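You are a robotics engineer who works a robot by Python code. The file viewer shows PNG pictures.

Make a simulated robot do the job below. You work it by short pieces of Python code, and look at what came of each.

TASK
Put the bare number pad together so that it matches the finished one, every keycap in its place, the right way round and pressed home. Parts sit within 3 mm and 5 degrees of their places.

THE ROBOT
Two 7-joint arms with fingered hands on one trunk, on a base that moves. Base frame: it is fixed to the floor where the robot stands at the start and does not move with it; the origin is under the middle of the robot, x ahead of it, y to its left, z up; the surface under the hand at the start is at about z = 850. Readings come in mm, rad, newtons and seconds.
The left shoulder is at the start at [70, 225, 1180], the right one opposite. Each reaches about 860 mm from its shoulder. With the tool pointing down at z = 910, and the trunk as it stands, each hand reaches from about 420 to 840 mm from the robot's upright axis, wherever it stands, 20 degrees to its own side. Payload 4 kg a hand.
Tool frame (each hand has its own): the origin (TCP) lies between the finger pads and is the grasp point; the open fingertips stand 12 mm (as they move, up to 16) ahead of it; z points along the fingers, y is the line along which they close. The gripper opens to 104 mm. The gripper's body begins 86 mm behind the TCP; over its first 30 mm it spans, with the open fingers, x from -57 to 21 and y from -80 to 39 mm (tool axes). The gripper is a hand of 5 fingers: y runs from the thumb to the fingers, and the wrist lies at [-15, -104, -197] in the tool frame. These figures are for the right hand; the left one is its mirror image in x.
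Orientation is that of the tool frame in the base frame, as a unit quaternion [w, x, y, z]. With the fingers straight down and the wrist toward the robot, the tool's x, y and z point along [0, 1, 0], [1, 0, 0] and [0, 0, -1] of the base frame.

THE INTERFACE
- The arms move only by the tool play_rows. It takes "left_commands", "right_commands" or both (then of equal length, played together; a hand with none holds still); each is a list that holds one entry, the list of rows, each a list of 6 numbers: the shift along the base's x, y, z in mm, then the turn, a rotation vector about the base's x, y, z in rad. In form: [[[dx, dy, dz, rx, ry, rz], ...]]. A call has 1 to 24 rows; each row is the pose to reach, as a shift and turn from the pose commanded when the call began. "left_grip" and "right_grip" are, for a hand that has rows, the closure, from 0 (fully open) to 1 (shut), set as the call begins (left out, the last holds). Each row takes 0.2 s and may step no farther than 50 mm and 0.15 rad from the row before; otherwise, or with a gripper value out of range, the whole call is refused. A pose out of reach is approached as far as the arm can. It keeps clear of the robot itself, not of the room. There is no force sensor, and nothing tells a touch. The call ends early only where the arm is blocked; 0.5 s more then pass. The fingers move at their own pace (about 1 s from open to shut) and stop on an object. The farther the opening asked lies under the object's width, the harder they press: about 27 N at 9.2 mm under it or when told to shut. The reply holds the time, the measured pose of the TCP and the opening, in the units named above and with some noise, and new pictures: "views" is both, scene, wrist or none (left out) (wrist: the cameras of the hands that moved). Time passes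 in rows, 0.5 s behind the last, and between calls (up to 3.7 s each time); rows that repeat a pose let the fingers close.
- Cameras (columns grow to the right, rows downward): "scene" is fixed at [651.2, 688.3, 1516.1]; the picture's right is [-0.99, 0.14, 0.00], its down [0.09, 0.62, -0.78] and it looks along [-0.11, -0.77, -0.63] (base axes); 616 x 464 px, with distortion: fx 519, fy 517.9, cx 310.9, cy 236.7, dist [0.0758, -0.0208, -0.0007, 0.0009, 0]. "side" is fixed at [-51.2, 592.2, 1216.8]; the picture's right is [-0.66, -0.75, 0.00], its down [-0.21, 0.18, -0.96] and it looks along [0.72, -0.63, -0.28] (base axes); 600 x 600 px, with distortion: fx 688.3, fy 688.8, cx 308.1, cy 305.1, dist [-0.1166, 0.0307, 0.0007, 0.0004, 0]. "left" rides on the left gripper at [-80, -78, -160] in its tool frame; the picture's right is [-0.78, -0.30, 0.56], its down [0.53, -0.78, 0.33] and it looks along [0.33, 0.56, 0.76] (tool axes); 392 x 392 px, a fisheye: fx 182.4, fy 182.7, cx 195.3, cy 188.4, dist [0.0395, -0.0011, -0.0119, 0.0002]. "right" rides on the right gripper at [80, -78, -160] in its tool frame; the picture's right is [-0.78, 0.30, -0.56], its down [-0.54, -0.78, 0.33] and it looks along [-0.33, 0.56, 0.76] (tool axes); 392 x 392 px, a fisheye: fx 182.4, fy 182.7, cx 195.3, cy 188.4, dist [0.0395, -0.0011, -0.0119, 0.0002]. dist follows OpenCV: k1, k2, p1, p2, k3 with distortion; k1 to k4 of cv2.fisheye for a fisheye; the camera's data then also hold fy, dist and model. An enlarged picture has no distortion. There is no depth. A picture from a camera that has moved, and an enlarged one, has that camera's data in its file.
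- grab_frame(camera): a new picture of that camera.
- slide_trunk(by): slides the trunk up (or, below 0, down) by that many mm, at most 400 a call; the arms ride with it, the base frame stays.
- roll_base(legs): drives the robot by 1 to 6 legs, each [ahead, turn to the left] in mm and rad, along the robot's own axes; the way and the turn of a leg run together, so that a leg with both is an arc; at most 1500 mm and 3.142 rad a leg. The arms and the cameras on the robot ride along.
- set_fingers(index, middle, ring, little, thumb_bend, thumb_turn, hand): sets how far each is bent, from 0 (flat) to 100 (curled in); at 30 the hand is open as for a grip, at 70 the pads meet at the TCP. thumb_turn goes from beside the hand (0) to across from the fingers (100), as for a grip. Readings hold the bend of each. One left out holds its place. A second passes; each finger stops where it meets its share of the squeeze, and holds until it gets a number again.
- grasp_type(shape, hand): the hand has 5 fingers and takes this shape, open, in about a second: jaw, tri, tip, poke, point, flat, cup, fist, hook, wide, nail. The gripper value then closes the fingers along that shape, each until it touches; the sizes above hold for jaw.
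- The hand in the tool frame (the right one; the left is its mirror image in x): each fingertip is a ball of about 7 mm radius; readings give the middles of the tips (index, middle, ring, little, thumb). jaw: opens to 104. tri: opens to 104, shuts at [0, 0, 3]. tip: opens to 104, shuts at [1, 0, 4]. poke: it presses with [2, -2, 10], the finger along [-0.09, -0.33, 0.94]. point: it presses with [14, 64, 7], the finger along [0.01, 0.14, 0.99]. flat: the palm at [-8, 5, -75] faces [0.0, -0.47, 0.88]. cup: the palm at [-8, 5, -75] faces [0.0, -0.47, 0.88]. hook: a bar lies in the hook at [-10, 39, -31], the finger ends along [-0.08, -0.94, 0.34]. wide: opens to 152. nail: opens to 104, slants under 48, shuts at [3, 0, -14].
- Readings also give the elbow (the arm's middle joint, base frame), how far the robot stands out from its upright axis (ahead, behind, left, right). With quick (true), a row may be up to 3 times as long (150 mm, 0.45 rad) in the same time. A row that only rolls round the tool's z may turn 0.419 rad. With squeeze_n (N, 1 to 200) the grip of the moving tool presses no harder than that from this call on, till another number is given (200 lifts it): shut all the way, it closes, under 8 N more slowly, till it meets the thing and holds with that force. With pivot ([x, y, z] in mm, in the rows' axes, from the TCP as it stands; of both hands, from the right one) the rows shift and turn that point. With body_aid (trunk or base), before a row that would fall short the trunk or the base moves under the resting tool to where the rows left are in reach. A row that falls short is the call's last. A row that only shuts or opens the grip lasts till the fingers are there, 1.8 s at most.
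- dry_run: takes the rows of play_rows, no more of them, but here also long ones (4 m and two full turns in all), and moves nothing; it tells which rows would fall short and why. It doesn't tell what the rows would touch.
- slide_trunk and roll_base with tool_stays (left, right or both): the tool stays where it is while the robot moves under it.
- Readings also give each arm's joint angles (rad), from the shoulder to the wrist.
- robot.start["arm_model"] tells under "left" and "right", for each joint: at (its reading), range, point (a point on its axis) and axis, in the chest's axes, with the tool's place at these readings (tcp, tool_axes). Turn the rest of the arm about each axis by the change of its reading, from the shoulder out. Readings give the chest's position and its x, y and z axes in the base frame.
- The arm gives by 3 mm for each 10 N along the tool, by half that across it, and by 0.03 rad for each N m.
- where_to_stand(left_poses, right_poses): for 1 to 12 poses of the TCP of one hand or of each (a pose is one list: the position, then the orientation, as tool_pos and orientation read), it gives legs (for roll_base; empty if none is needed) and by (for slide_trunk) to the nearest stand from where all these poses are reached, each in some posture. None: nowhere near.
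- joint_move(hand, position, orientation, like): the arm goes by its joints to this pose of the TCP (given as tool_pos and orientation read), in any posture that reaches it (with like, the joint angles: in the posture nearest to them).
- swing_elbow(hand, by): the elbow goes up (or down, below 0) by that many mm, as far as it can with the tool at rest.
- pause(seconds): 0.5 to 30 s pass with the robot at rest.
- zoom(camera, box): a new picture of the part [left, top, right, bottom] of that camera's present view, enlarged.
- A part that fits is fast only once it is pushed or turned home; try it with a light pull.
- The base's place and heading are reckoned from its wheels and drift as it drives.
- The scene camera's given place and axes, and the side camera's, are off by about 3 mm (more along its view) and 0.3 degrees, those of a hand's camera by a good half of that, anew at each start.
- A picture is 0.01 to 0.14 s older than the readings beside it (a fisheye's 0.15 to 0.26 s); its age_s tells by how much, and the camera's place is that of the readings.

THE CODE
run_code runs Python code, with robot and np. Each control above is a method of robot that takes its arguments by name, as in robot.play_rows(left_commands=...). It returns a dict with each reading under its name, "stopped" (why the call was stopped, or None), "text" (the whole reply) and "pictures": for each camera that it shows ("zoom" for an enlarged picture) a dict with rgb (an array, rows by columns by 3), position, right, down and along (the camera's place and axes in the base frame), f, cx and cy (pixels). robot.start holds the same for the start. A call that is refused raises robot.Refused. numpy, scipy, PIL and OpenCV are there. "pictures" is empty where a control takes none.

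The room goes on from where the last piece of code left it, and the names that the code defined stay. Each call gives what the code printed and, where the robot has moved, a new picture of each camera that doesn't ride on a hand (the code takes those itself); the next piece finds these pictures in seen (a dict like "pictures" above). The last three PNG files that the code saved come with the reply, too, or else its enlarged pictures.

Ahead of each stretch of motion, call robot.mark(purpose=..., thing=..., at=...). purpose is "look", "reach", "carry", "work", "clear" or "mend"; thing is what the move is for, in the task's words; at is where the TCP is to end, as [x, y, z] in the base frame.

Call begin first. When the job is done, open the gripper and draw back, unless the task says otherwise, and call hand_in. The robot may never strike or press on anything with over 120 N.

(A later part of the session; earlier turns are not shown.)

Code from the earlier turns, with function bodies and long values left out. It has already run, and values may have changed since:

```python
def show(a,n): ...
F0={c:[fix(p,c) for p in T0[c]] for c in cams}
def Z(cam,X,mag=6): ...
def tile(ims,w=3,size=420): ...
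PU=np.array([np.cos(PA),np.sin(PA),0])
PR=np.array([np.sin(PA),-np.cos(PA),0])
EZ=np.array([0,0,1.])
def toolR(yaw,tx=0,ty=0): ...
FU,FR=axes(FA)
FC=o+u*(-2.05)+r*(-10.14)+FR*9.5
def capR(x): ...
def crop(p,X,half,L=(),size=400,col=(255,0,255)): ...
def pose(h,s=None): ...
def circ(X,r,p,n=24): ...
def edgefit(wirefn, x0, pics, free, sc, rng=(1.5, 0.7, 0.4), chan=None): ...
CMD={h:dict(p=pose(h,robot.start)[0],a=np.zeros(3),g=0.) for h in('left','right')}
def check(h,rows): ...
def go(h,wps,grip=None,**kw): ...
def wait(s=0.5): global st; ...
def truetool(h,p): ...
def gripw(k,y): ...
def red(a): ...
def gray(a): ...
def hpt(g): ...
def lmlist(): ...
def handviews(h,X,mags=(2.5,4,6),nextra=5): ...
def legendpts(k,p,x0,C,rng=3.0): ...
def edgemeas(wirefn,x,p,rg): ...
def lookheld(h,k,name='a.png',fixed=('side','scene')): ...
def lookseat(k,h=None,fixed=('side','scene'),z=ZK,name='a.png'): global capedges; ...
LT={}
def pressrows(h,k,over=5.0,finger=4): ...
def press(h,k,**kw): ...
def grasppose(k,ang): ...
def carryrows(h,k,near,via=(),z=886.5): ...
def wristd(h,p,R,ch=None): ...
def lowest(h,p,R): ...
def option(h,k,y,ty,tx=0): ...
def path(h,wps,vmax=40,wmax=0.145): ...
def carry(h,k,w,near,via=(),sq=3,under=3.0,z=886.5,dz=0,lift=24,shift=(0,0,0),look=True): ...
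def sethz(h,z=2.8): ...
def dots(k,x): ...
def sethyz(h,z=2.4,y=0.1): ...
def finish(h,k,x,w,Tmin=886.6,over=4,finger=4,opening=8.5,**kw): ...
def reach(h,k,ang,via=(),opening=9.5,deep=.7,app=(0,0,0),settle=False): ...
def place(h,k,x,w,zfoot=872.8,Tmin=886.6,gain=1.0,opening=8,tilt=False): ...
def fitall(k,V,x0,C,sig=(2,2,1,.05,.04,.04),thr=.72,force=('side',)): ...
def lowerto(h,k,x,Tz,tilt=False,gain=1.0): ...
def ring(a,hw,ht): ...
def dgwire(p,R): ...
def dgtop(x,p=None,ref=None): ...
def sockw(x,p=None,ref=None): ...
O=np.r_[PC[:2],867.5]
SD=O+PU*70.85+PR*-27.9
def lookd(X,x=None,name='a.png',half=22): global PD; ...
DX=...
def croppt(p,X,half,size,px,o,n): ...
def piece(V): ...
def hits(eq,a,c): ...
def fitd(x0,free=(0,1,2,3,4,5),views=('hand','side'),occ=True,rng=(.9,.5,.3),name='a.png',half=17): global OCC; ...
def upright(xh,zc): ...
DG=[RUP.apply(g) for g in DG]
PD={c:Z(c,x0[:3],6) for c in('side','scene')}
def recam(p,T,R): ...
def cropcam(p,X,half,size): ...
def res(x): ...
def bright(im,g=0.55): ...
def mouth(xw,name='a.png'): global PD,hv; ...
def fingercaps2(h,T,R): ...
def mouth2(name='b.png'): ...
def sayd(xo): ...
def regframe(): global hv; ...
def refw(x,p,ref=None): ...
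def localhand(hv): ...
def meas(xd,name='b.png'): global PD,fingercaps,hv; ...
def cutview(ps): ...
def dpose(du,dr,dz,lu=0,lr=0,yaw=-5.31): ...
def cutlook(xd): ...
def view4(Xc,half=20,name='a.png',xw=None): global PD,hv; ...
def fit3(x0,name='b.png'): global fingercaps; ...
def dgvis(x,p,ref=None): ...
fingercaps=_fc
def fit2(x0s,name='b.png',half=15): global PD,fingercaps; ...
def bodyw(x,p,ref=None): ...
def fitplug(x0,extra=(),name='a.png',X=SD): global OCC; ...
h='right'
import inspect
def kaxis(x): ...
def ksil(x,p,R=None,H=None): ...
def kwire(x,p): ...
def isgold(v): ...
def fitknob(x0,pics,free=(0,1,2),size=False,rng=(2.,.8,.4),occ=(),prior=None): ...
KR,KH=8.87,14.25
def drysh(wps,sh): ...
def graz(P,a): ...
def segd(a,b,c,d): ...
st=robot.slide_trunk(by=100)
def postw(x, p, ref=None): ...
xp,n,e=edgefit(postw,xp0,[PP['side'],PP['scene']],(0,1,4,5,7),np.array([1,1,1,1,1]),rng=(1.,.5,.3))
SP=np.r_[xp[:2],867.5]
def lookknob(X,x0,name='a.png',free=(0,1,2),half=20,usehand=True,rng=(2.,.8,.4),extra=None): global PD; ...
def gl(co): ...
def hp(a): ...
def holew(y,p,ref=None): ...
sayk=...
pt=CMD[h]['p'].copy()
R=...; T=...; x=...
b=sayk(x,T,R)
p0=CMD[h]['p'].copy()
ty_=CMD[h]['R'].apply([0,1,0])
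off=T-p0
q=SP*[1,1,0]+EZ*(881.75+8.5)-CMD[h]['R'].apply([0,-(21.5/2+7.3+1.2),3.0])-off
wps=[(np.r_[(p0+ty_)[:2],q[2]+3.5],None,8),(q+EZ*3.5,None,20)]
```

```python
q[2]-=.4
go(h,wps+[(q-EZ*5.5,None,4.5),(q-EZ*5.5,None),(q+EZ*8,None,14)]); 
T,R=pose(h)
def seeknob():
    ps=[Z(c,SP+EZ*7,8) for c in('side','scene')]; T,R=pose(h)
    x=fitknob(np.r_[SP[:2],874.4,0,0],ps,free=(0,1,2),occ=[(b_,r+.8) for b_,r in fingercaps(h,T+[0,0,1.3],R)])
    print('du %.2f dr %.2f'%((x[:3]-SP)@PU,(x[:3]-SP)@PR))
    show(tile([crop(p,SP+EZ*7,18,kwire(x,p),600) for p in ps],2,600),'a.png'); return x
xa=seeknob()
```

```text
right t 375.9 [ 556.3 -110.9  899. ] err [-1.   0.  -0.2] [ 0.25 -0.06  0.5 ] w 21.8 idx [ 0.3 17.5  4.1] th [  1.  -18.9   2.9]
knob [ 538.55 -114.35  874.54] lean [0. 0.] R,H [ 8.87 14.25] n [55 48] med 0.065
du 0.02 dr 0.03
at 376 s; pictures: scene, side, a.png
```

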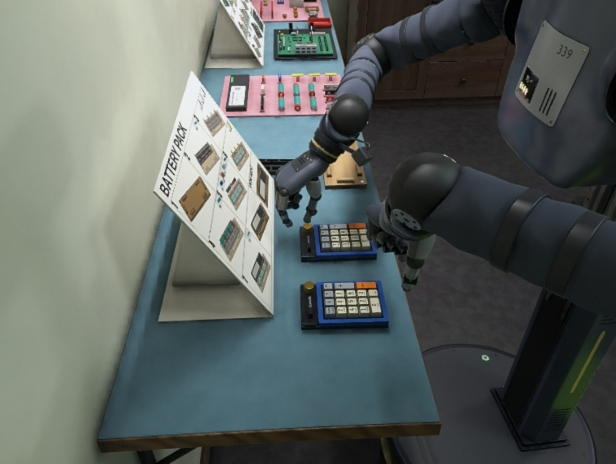

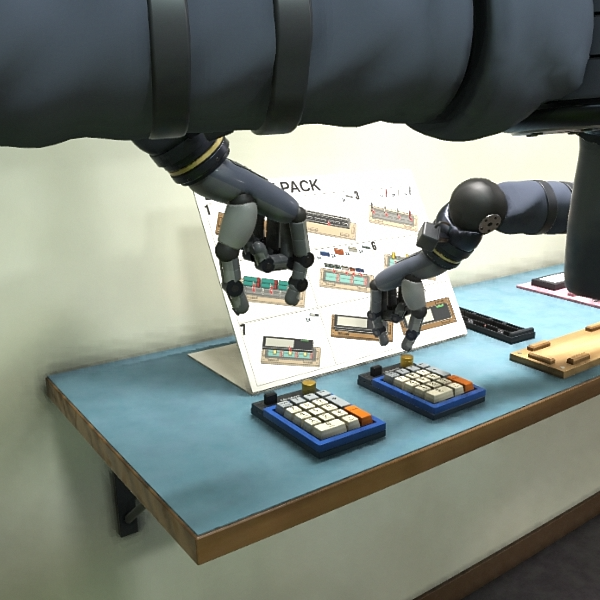

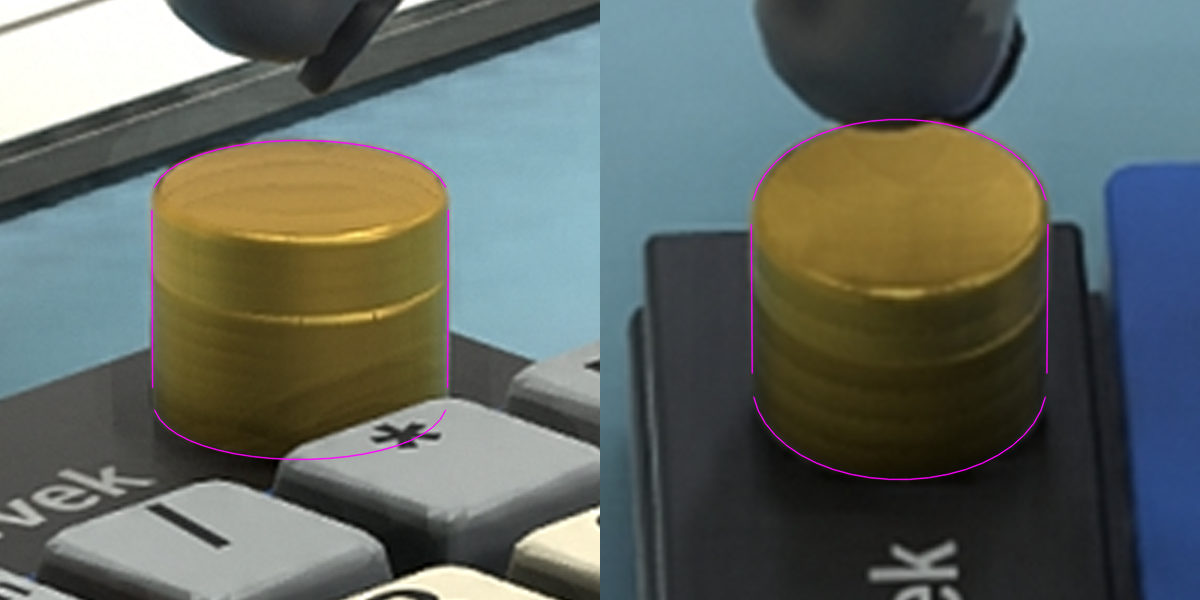

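```python
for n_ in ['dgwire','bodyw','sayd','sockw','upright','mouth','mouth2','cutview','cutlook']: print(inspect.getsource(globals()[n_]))
xo=fitplug(dpose(0,0,-9.3,-1,0,-6))
SDF=np.r_[FC[:2],867.5]+FU*((SD-O)@PU)+FR*((SD-O)@PR)
ims=[bright(crop(F0[c],SD,10,(),400),.6) for c in F0]+[bright(crop(Z(c,X_+EZ*6,9),X_+EZ*6,11,(),400),.6) for c in('side','scene') for X_ in(SD,SDF)]
show(tile(ims,4,400),'b.png')
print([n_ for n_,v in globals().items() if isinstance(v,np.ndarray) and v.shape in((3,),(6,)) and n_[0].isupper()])
```

```text
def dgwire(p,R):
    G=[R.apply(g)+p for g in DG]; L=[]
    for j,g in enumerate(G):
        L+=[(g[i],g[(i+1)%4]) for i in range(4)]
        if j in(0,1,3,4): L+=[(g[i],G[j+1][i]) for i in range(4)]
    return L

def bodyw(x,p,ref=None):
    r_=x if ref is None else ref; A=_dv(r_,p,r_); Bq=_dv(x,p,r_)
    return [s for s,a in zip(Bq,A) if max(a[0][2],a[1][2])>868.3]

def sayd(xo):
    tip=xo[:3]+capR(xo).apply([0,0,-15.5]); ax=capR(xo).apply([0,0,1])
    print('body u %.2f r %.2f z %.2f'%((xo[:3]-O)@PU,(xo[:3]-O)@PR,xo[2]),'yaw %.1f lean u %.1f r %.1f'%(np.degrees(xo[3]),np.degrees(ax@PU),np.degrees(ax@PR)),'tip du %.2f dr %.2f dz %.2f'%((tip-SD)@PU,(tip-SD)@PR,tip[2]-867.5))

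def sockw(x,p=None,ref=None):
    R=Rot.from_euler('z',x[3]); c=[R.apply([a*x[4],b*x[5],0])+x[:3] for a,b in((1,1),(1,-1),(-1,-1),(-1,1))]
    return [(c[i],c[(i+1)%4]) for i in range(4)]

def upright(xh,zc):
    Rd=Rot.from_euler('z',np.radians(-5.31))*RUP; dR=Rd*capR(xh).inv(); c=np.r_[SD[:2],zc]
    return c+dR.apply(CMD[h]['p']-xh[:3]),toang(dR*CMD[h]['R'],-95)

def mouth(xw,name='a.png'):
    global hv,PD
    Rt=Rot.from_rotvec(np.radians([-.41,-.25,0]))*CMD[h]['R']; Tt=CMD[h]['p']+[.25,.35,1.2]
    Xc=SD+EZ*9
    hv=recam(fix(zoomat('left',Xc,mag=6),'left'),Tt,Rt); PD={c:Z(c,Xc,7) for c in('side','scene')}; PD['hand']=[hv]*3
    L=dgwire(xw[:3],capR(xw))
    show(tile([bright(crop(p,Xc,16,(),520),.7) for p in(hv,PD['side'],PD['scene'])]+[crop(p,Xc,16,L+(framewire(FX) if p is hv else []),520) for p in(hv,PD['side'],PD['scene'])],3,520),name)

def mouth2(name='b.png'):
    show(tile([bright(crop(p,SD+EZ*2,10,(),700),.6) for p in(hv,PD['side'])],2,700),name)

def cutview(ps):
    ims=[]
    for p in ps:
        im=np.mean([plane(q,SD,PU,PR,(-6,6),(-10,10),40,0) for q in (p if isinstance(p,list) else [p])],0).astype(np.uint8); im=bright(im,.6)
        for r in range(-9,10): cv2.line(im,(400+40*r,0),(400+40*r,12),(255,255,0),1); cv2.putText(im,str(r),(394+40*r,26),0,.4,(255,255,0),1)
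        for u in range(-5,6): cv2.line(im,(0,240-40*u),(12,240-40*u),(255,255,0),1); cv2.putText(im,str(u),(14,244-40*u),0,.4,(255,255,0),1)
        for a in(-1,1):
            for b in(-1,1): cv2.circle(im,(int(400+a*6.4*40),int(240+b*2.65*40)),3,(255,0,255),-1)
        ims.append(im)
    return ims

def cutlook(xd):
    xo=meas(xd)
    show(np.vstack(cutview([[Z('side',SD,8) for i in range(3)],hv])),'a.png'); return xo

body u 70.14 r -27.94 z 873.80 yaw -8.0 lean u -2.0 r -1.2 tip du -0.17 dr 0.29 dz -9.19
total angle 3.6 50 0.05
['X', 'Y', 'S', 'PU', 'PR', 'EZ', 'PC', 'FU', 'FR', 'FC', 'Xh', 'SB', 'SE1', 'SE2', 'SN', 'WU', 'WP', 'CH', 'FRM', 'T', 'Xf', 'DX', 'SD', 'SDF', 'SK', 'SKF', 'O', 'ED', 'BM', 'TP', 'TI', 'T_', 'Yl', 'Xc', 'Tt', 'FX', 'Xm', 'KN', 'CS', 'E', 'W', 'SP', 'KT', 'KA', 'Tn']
at 376 s; pictures: a.png, b.png
```

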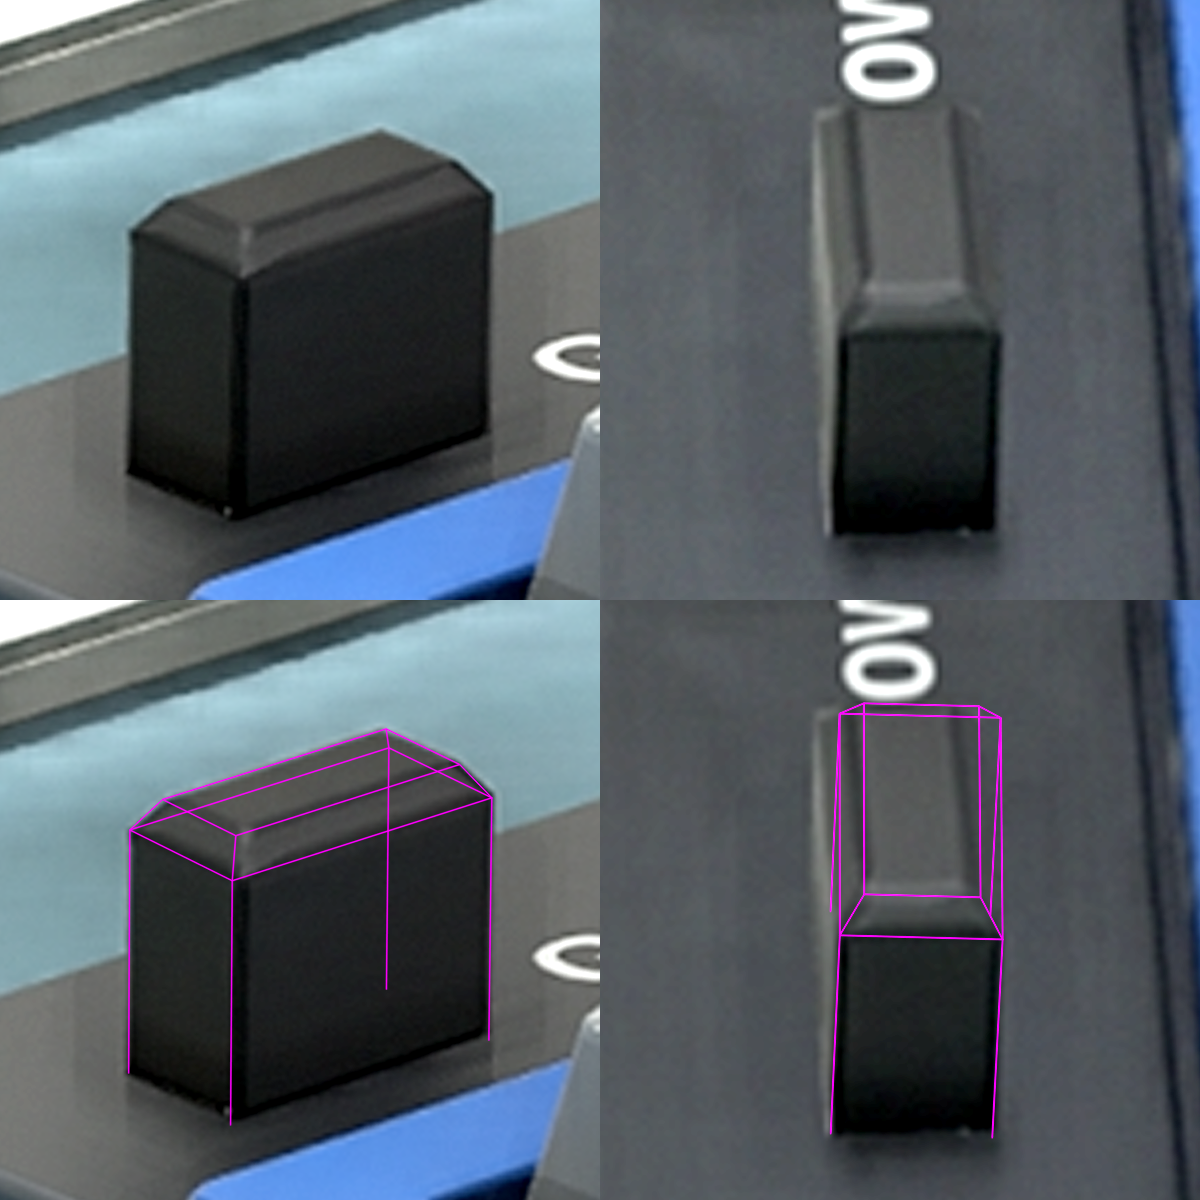

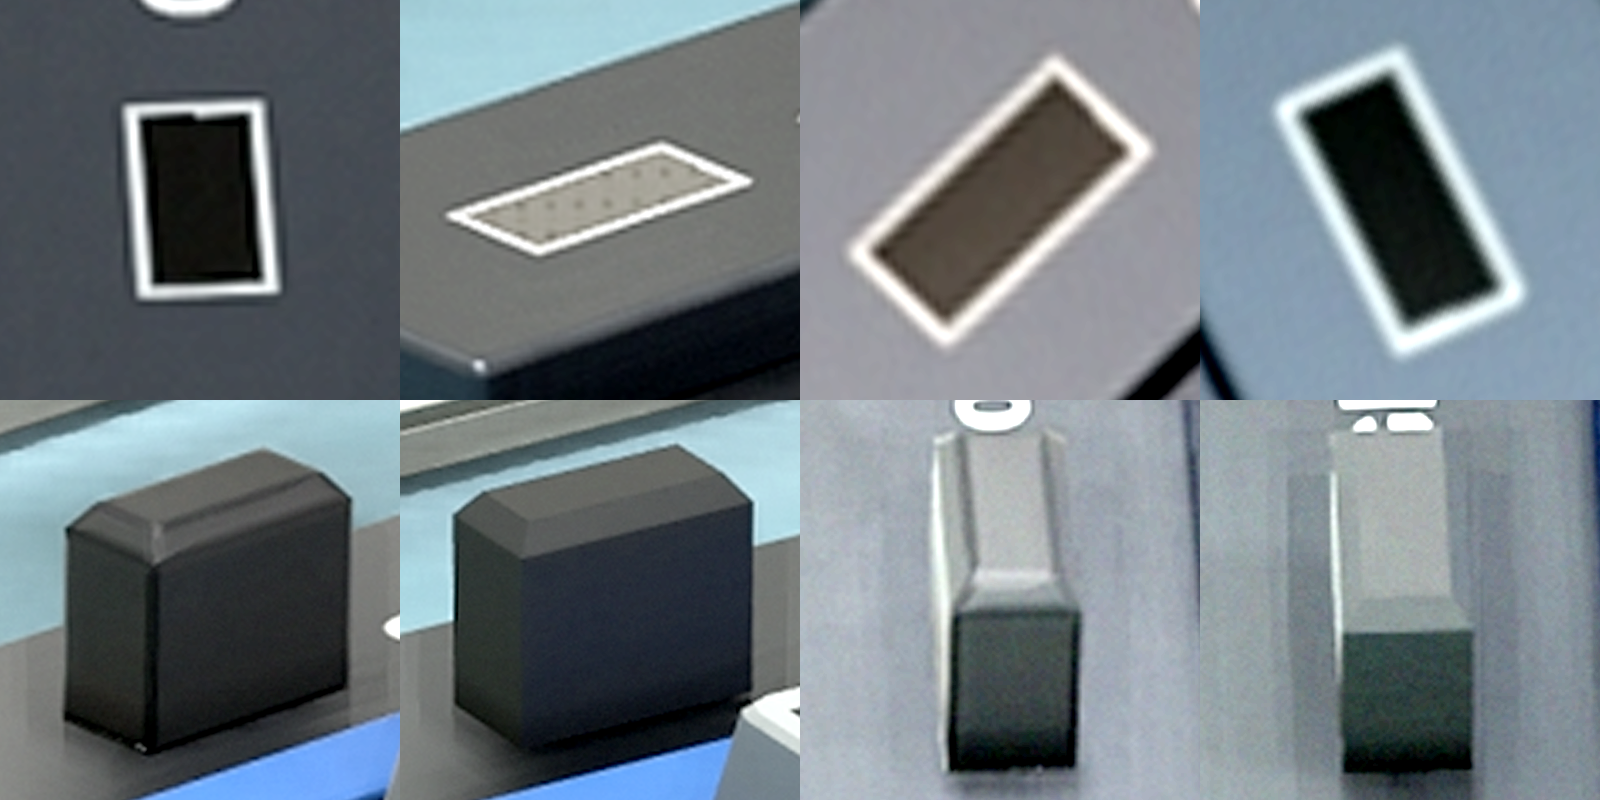

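```python
print(DG)
PTOP=SD-PU*.45+EZ*(880.1-867.5)
a_=np.array([0.,5,0]); Rq=toolR(*a_); th=np.array([.4,-19.0,3.0])
q=PTOP+EZ*7.8-Rq.apply(th)-np.array([0,.6,1.7]); print(q)
wps=[(q+EZ*8,a_,30),(q+EZ*2,a_,8)]
robot.mark(purpose='work',thing='USB plug',at=q.round().tolist())
if check(h,path(h,wps+[(q-EZ*14,a_,8)])):
    go(h,wps); wait()
    def lookpress(name='a.png'):
        global PD
        X=SD+EZ*13; V=handviews(h,X); T,R=truetool(h,V[2]); LT[h]=(T,R); ft=np.array(st[h+'_fingertips']); B=R.apply(ft[4])+T
        PD={'hand':V[2],'side':Z('side',X,8),'scene':Z('scene',X,8)}
        print('T',T.round(2),'off',(T-CMD[h]['p']).round(2),'rot',np.degrees((R*CMD[h]['R'].inv()).as_rotvec()).round(2),'ball du %.2f dr %.2f bottom %.2f'%((B-PTOP)@PU,(B-PTOP)@PR,B[2]-7.8),ft[4])
        show(tile([bright(crop(p,X,16,circ(B,7.8,p)+[(PTOP-EZ*14,PTOP+EZ*14)],520),.7) for p in PD.values()],3,520),name); return T,R,B
    T,R,B=lookpress()
```

```text
[array([[-2.5 ,  6.25,  6.5 ],
       [-2.5 , -6.25,  6.5 ],
       [ 2.5 , -6.25,  6.5 ],
       [ 2.5 ,  6.25,  6.5 ]]), array([[-3.5 ,  7.25,  5.  ],
       [-3.5 , -7.25,  5.  ],
       [ 3.5 , -7.25,  5.  ],
       [ 3.5 ,  7.25,  5.  ]]), array([[-3.5 ,  7.25, -6.5 ],
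       [-3.5 , -7.25, -6.5 ],
       [ 3.5 , -7.25, -6.5 ],
       [ 3.5 ,  7.25, -6.5 ]]), array([[-2.25,  6.  , -6.5 ],
       [-2.25, -6.  , -6.5 ],
       [ 2.25, -6.  , -6.5 ],
       [ 2.25,  6.  , -6.5 ]]), array([[ -2.25,   6.  , -14.  ],
       [ -2.25,  -6.  , -14.  ],
       [  2.25,  -6.  , -14.  ],
       [  2.25,   6.  , -14.  ]]), array([[ -1.25,   5.2 , -15.5 ],
       [ -1.25,  -5.2 , -15.5 ],
       [  1.25,  -5.2 , -15.5 ],
       [  1.25,   5.2 , -15.5 ]])]
[562.68470534 -57.67409065 887.53262498]
rows 5 sign 20 wall 234 every row is in reach
right t 377.0 [563.9 -56.2 890. ] err [1.2 1.5 0.5] [ 0.25 -0.22  0.23] w 21.3 idx [ 0.3 17.5  4.1] th [  0.9 -19.3   2.6]
reg n 12 [-0.9  -0.71 -0.21] [-0.   -0.03  0.05] rms 0.02
T [563.04 -57.39 891.7 ] off [0.36 0.29 2.17] rot [ 0.13 -0.41 -0.15] ball du 0.08 dr -0.25 bottom 882.85 [  0.9 -19.3   2.6]
at 377 s; pictures: scene, side, a.png
```

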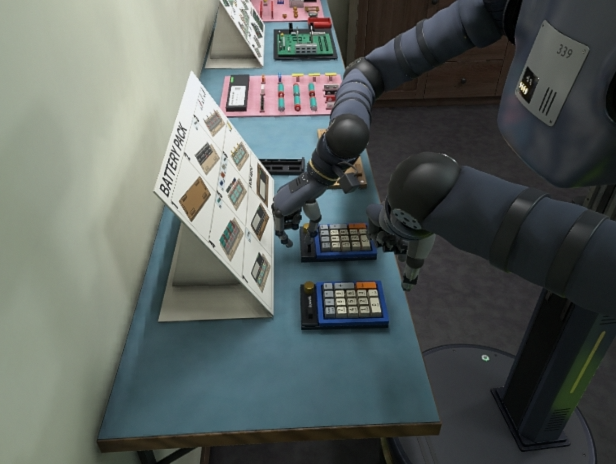

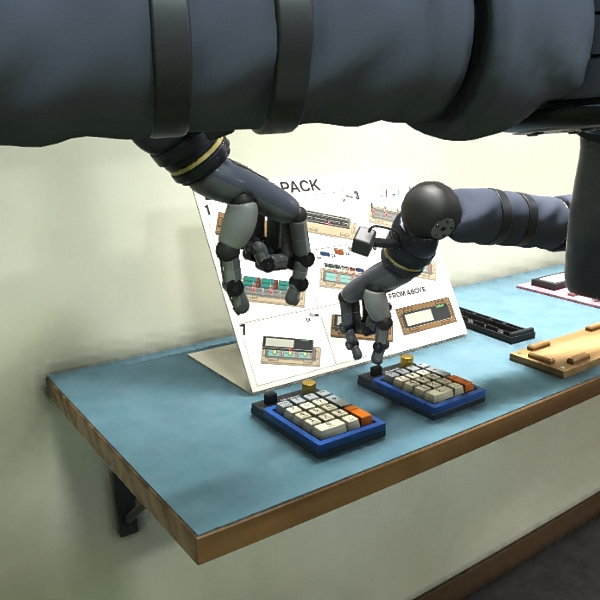

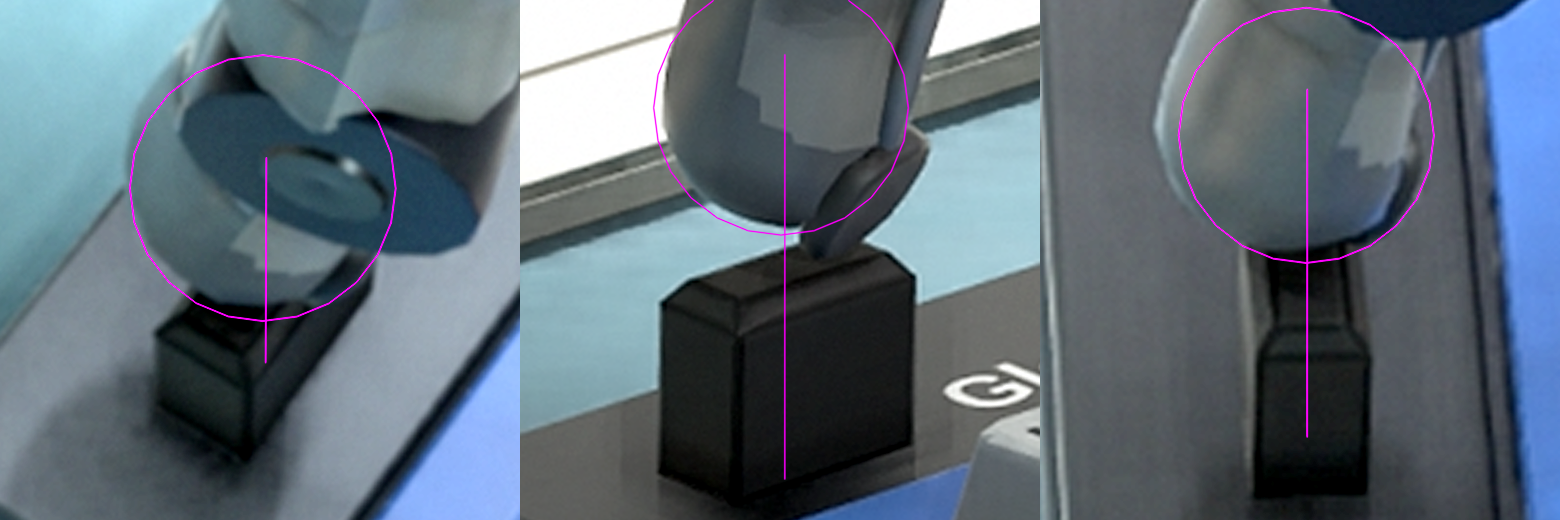

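```python
q=CMD[h]['p']-PU*1.2+PR*.2-EZ*3.1
go(h,[(q+EZ*.8,None),(q-EZ*10,None,3.6)],grip=21.5,squeeze_n=200); wait()
T,R,B=lookpress()
xo=fitplug(dpose(0,0,-9.1,0,0,-5.3),name='b.png')
```

```text
right t 378.7 [561.9 -54.2 887.7] err [ 0.4  3.6 11.3] [ 0.42 -0.06  0.23] w 22.0 idx [ 0.3 17.5  4.1] th [ -1.9 -18.9   3.5]
reg n 12 [-1.29 -2.3   0.15] [ 0.12  0.12 -0.04] rms 0.02
T [562.33 -55.85 889.32] off [ 0.86  1.91 12.89] rot [ 0.33 -0.17 -0.03] ball du -0.19 dr 1.08 bottom 879.62 [ -1.9 -18.9   3.5]
body u 70.20 r -27.38 z 873.78 yaw -7.1 lean u 0.5 r 3.7 tip du -0.79 dr -0.48 dz -9.18
total angle 4.2 42 0.09
at 379 s; pictures: scene, side, a.png, b.png
```

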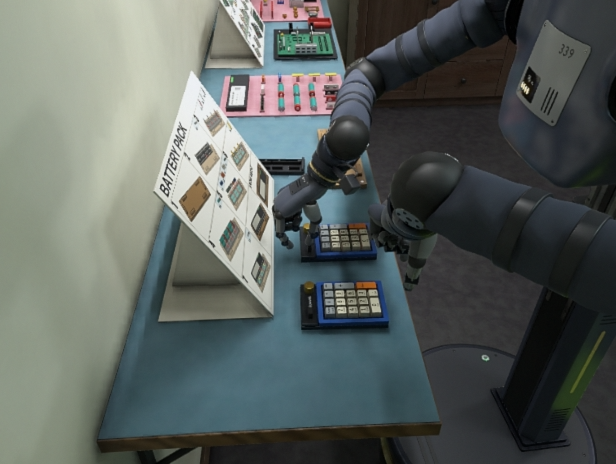

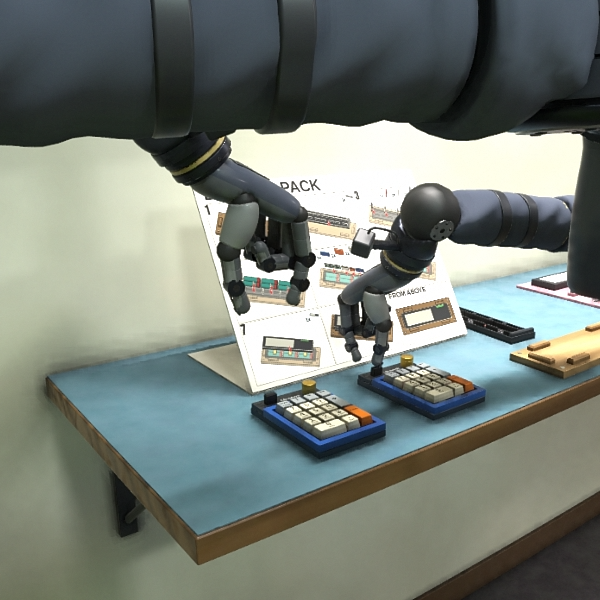

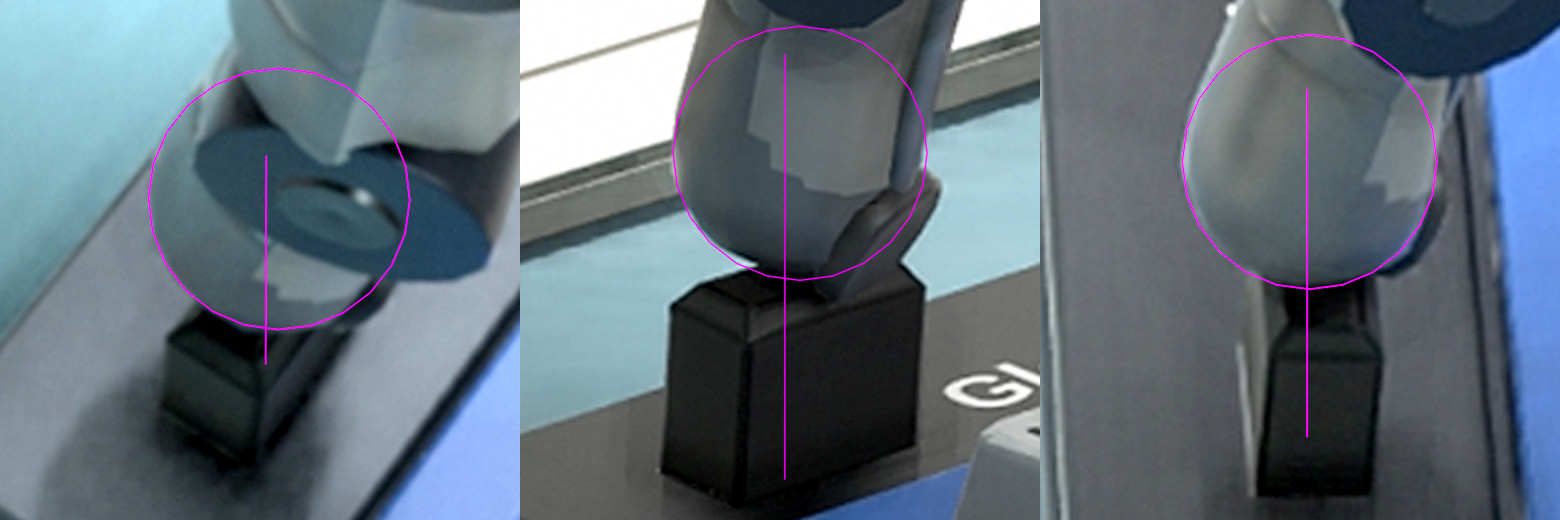

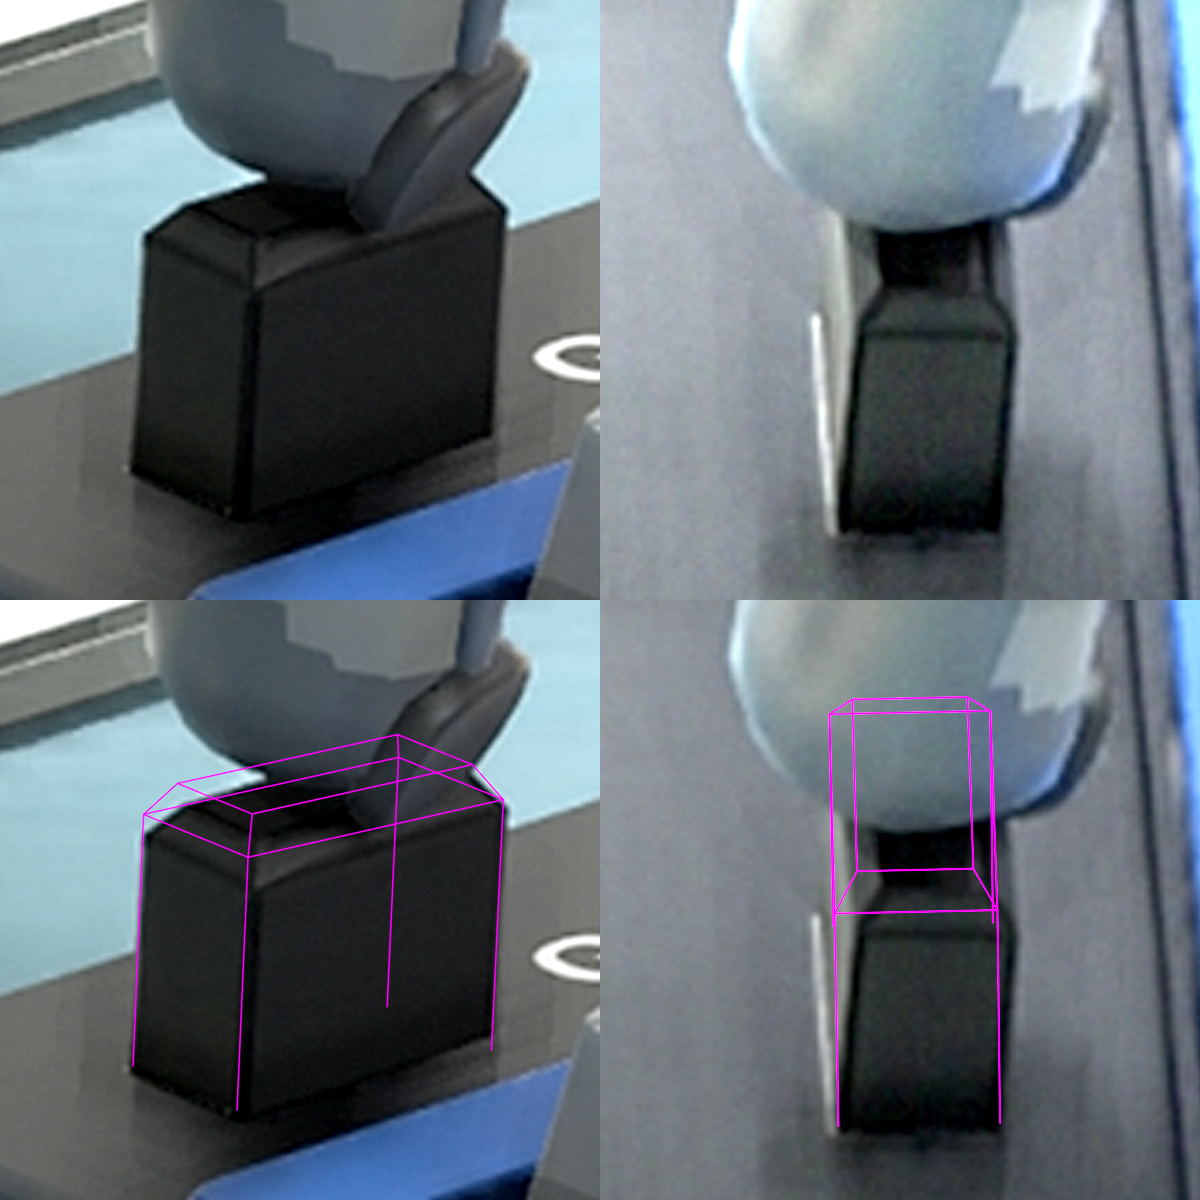

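```python
def plugedges(x,p,ref=None,top=True):
    rf=x if ref is None else ref; Rr=capR(rf); v=Rr.inv().apply(p['position']-rf[:3]); v/=np.linalg.norm(v); Rx=capR(x); W=lambda q:Rx.apply(q)+x[:3]
    G0,G1,G2=DG[0],DG[1],DG[2]; L=[]
    N=[np.array(n,float) for n in([-1,0,0],[0,-1,0],[1,0,0],[0,1,0])]; vis=[n@v>.12 for n in N]
    for i in range(4):
        j=(i+1)%4
        if vis[i] or vis[i-1]:
            if not(vis[i] and vis[i-1]): L.append((W(G1[i]-[0,0,.5]),W(G2[i]+[0,0,1.2])))
        if vis[i] and (top or i==3): L.append((W(G1[i]),W(G1[j])))
        if top and N[i]@v<-.12: L.append((W(G0[i]),W(G0[j])))
    return L
def fitp2(x0,X=SD,top=True,name='b.png',extra=()):
    ps=[Z('side',X+EZ*7,9),Z('scene',X+EZ*7,9)]+list(extra)
    x,n,e=edgefit(lambda x,p,ref=None:plugedges(x,p,ref,top),x0,ps,(0,1,2,3,4,5),np.array([1,1,1,.04,.06,.06]),rng=(.6,.4,.3)); sayd(x); print(n,e)
    show(tile([bright(crop(p_,X+EZ*7,12,(),520),.6) for p_ in ps]+[bright(crop(p_,X+EZ*7,12,plugedges(x,p_,None,top),520),.6) for p_ in ps],len(ps),520),name); return x
xo=fitp2(dpose(.4,0,-9.3,-4.5,0,-5.3),top=False,extra=[PD['hand']])
```

```text
body u 69.34 r -28.04 z 873.94 yaw -9.1 lean u -2.5 r 0.7 tip du -0.84 dr -0.33 dz -9.04
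17 0.04
at 379 s; pictures: b.png
```

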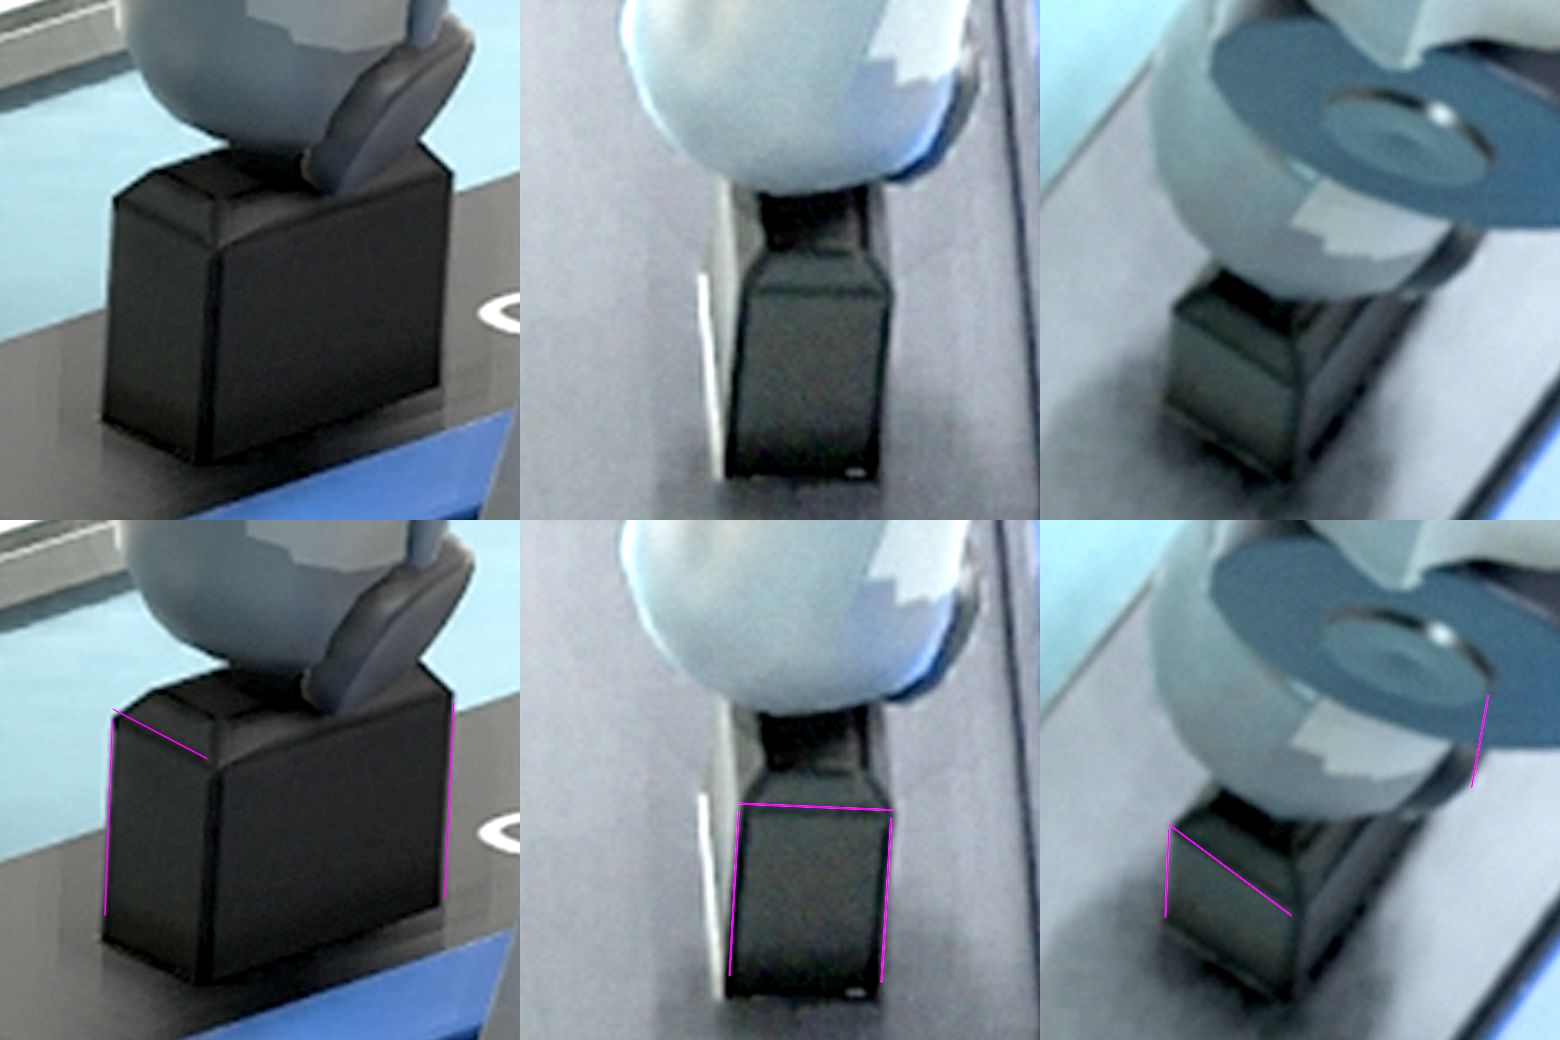

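```python
print(DX)
Xd=np.array(DX[:3])
ims=[bright(crop(F0[c],Xd,15,(),500),.55) for c in F0]+[bright(crop(F0[c],SDF+EZ*6,12,(),500),.55) for c in F0]
show(tile(ims,4,400),'a.png')
import glob,os
print(len(glob.glob('*.png')),sorted(glob.glob('*.png'))[:8],os.getcwd())
```

```text
[ 4.42450000e+02  1.92200000e+02  8.54700000e+02 -2.43862045e-01
  0.00000000e+00  0.00000000e+00]
code137:3: RuntimeWarning: invalid value encountered in divide
  a=im.astype(np.float32)/255; a=a**g; lo,hi=np.percentile(a,[1,99]); return (np.clip((a-lo)/(hi-lo),0,1)*255).astype(np.uint8)
code137:3: RuntimeWarning: invalid value encountered in cast
  a=im.astype(np.float32)/255; a=a**g; lo,hi=np.percentile(a,[1,99]); return (np.clip((a-lo)/(hi-lo),0,1)*255).astype(np.uint8)
3 ['a.png', 'b.png', 'c.png'] /workdir/runs/start0
at 379 s; pictures: a.png
```

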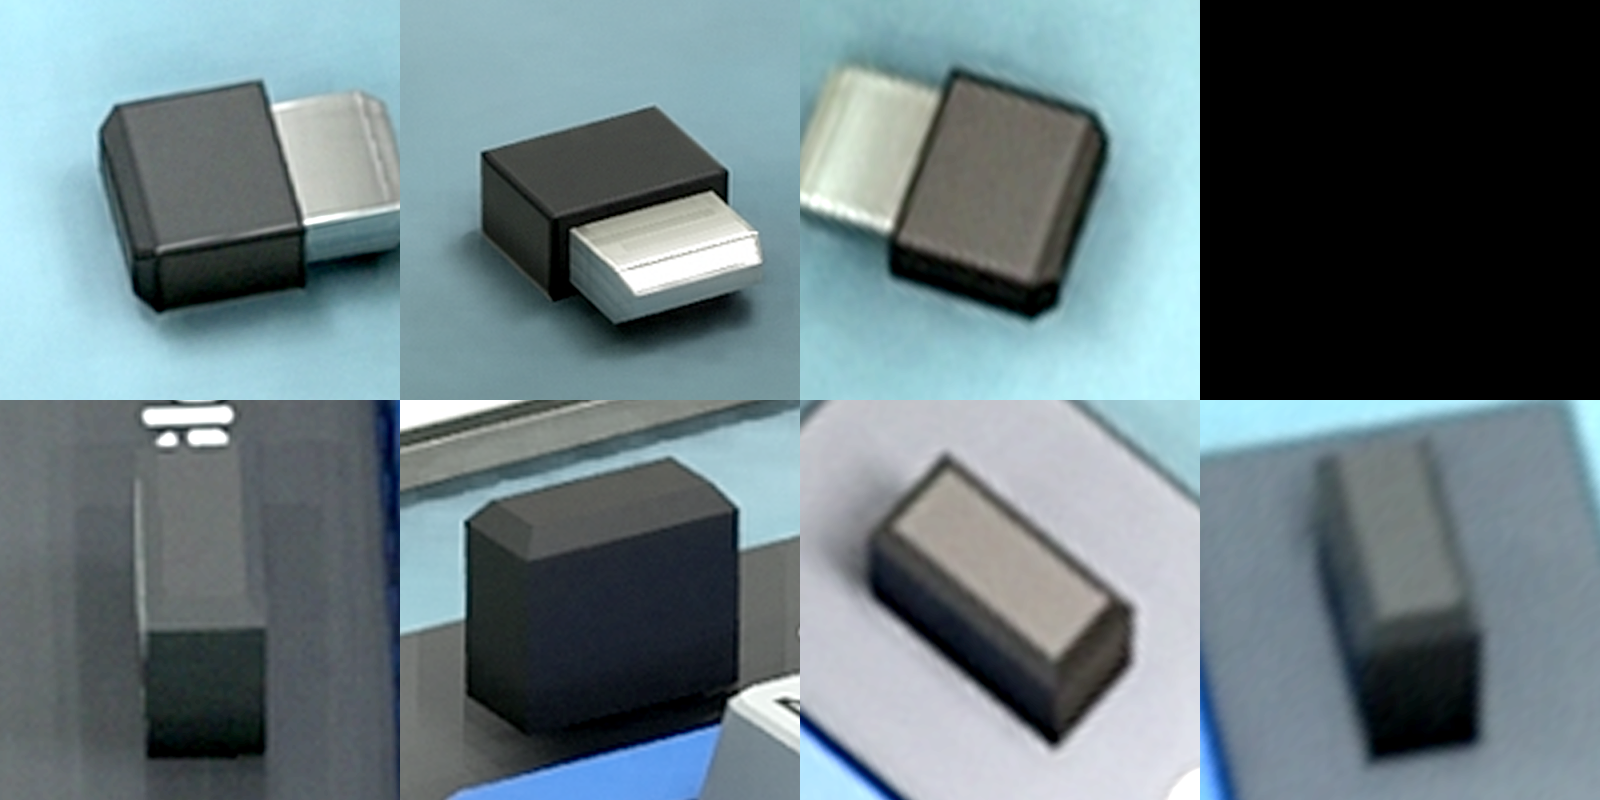

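```python
p0=CMD[h]['p'].copy()
go(h,[(p0+PU*2.0-PR*.7,None,.8)]); wait()
T,R,B=lookpress()
xo=fitp2(dpose(0,0,-9.2,-1,0,-5.3),top=False)
```

```text
right t 380.3 [565.  -56.6 889.9] err [ 1.5  0.7 13.5] [0.26 0.11 0.39] w 21.1 idx [ 0.3 17.5  4.1] th [ -1.1 -21.2   3. ]
reg n 12 [-1.23 -1.13  0.56] [0.08 0.06 0.06] rms 0.02
T [563.96 -56.95 889.35] off [ 0.44  0.3  12.92] rot [ 0.22 -0.14  0.02] ball du 0.31 dr 0.95 bottom 879.46 [ -0.7 -20.    3.8]
body u 69.82 r -28.16 z 873.69 yaw -8.5 lean u -0.6 r 0.9 tip du -0.87 dr -0.49 dz -9.30
12 0.02
at 381 s; pictures: scene, side, a.png, b.png
```

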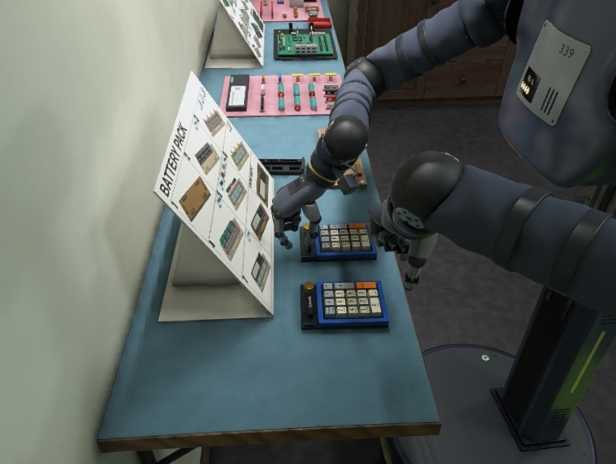

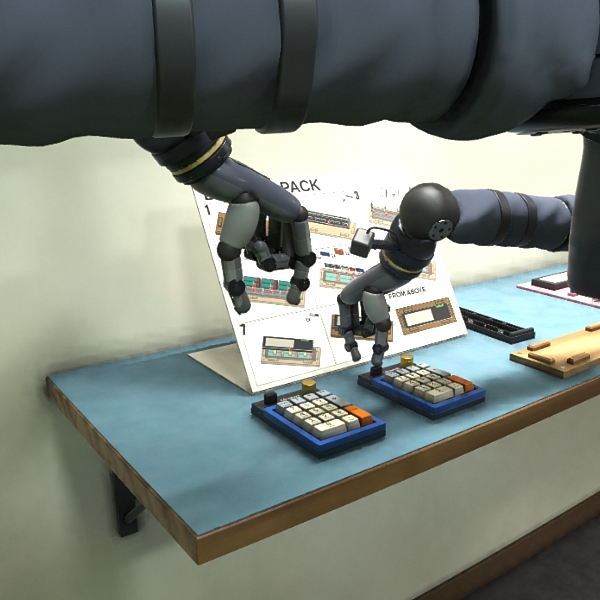

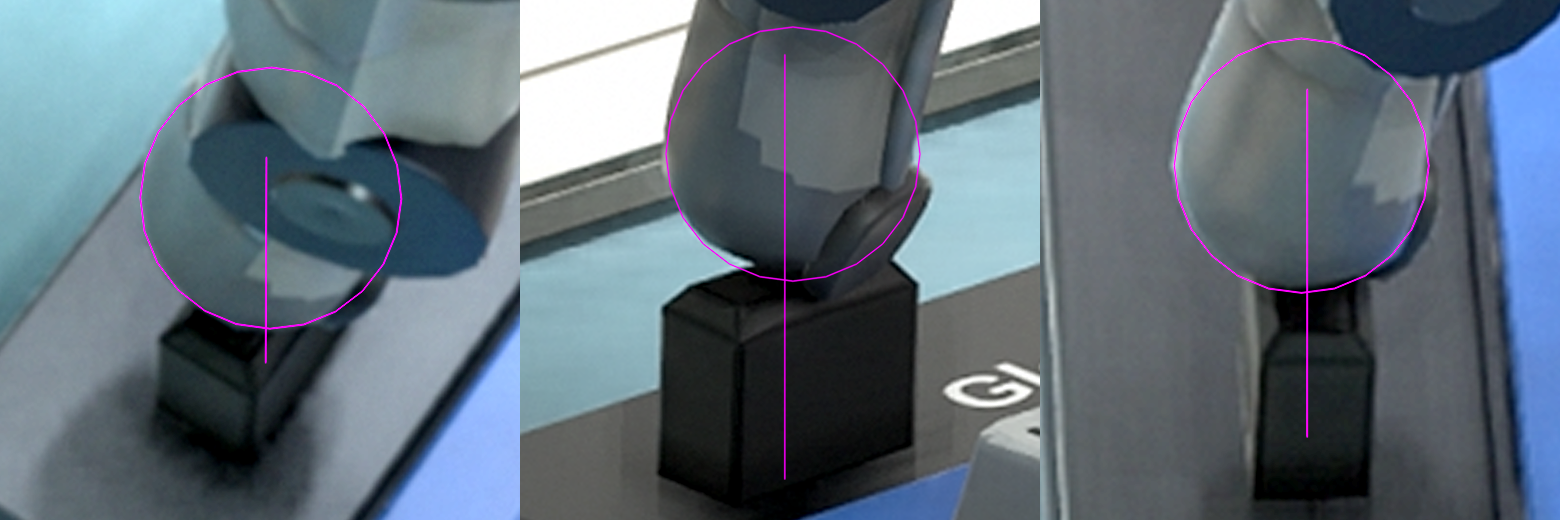

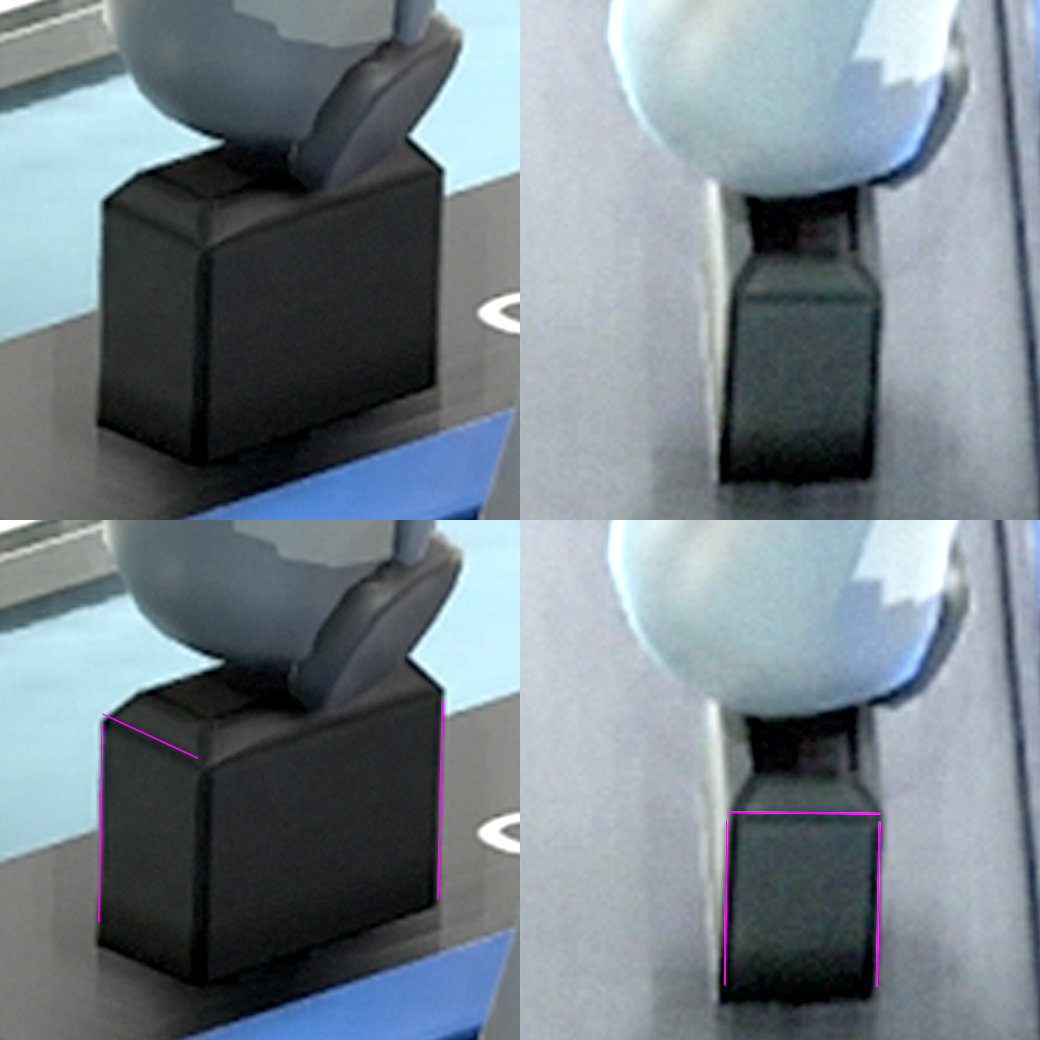

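```python
p0=CMD[h]['p'].copy()
go(h,[(p0+PU*2.5,None,.9)]); wait()
T,R,B=lookpress()
xo=fitp2(dpose(0,0,-9.2,0,0,-5.3),top=False)
```

```text
right t 381.9 [564.5 -57.1 887.8] err [-1.5  0.4 11.4] [0.18 0.19 0.48] w 20.5 idx [ 0.3 17.5  4.1] th [ -0.4 -20.7   3.2]
reg n 12 [-0.68 -1.84 -0.25] [ 0.06  0.07 -0.01] rms 0.02
T [565.17 -57.39 889.8 ] off [-0.84  0.09 13.36] rot [ 0.18 -0.05  0.09] ball du 1.54 dr 0.40 bottom 880.73 [  0.2 -20.    3. ]
body u 70.56 r -28.18 z 873.63 yaw -8.1 lean u 1.7 r 0.2 tip du -0.75 dr -0.34 dz -9.36
12 0.02
at 382 s; pictures: scene, side, a.png, b.png
```

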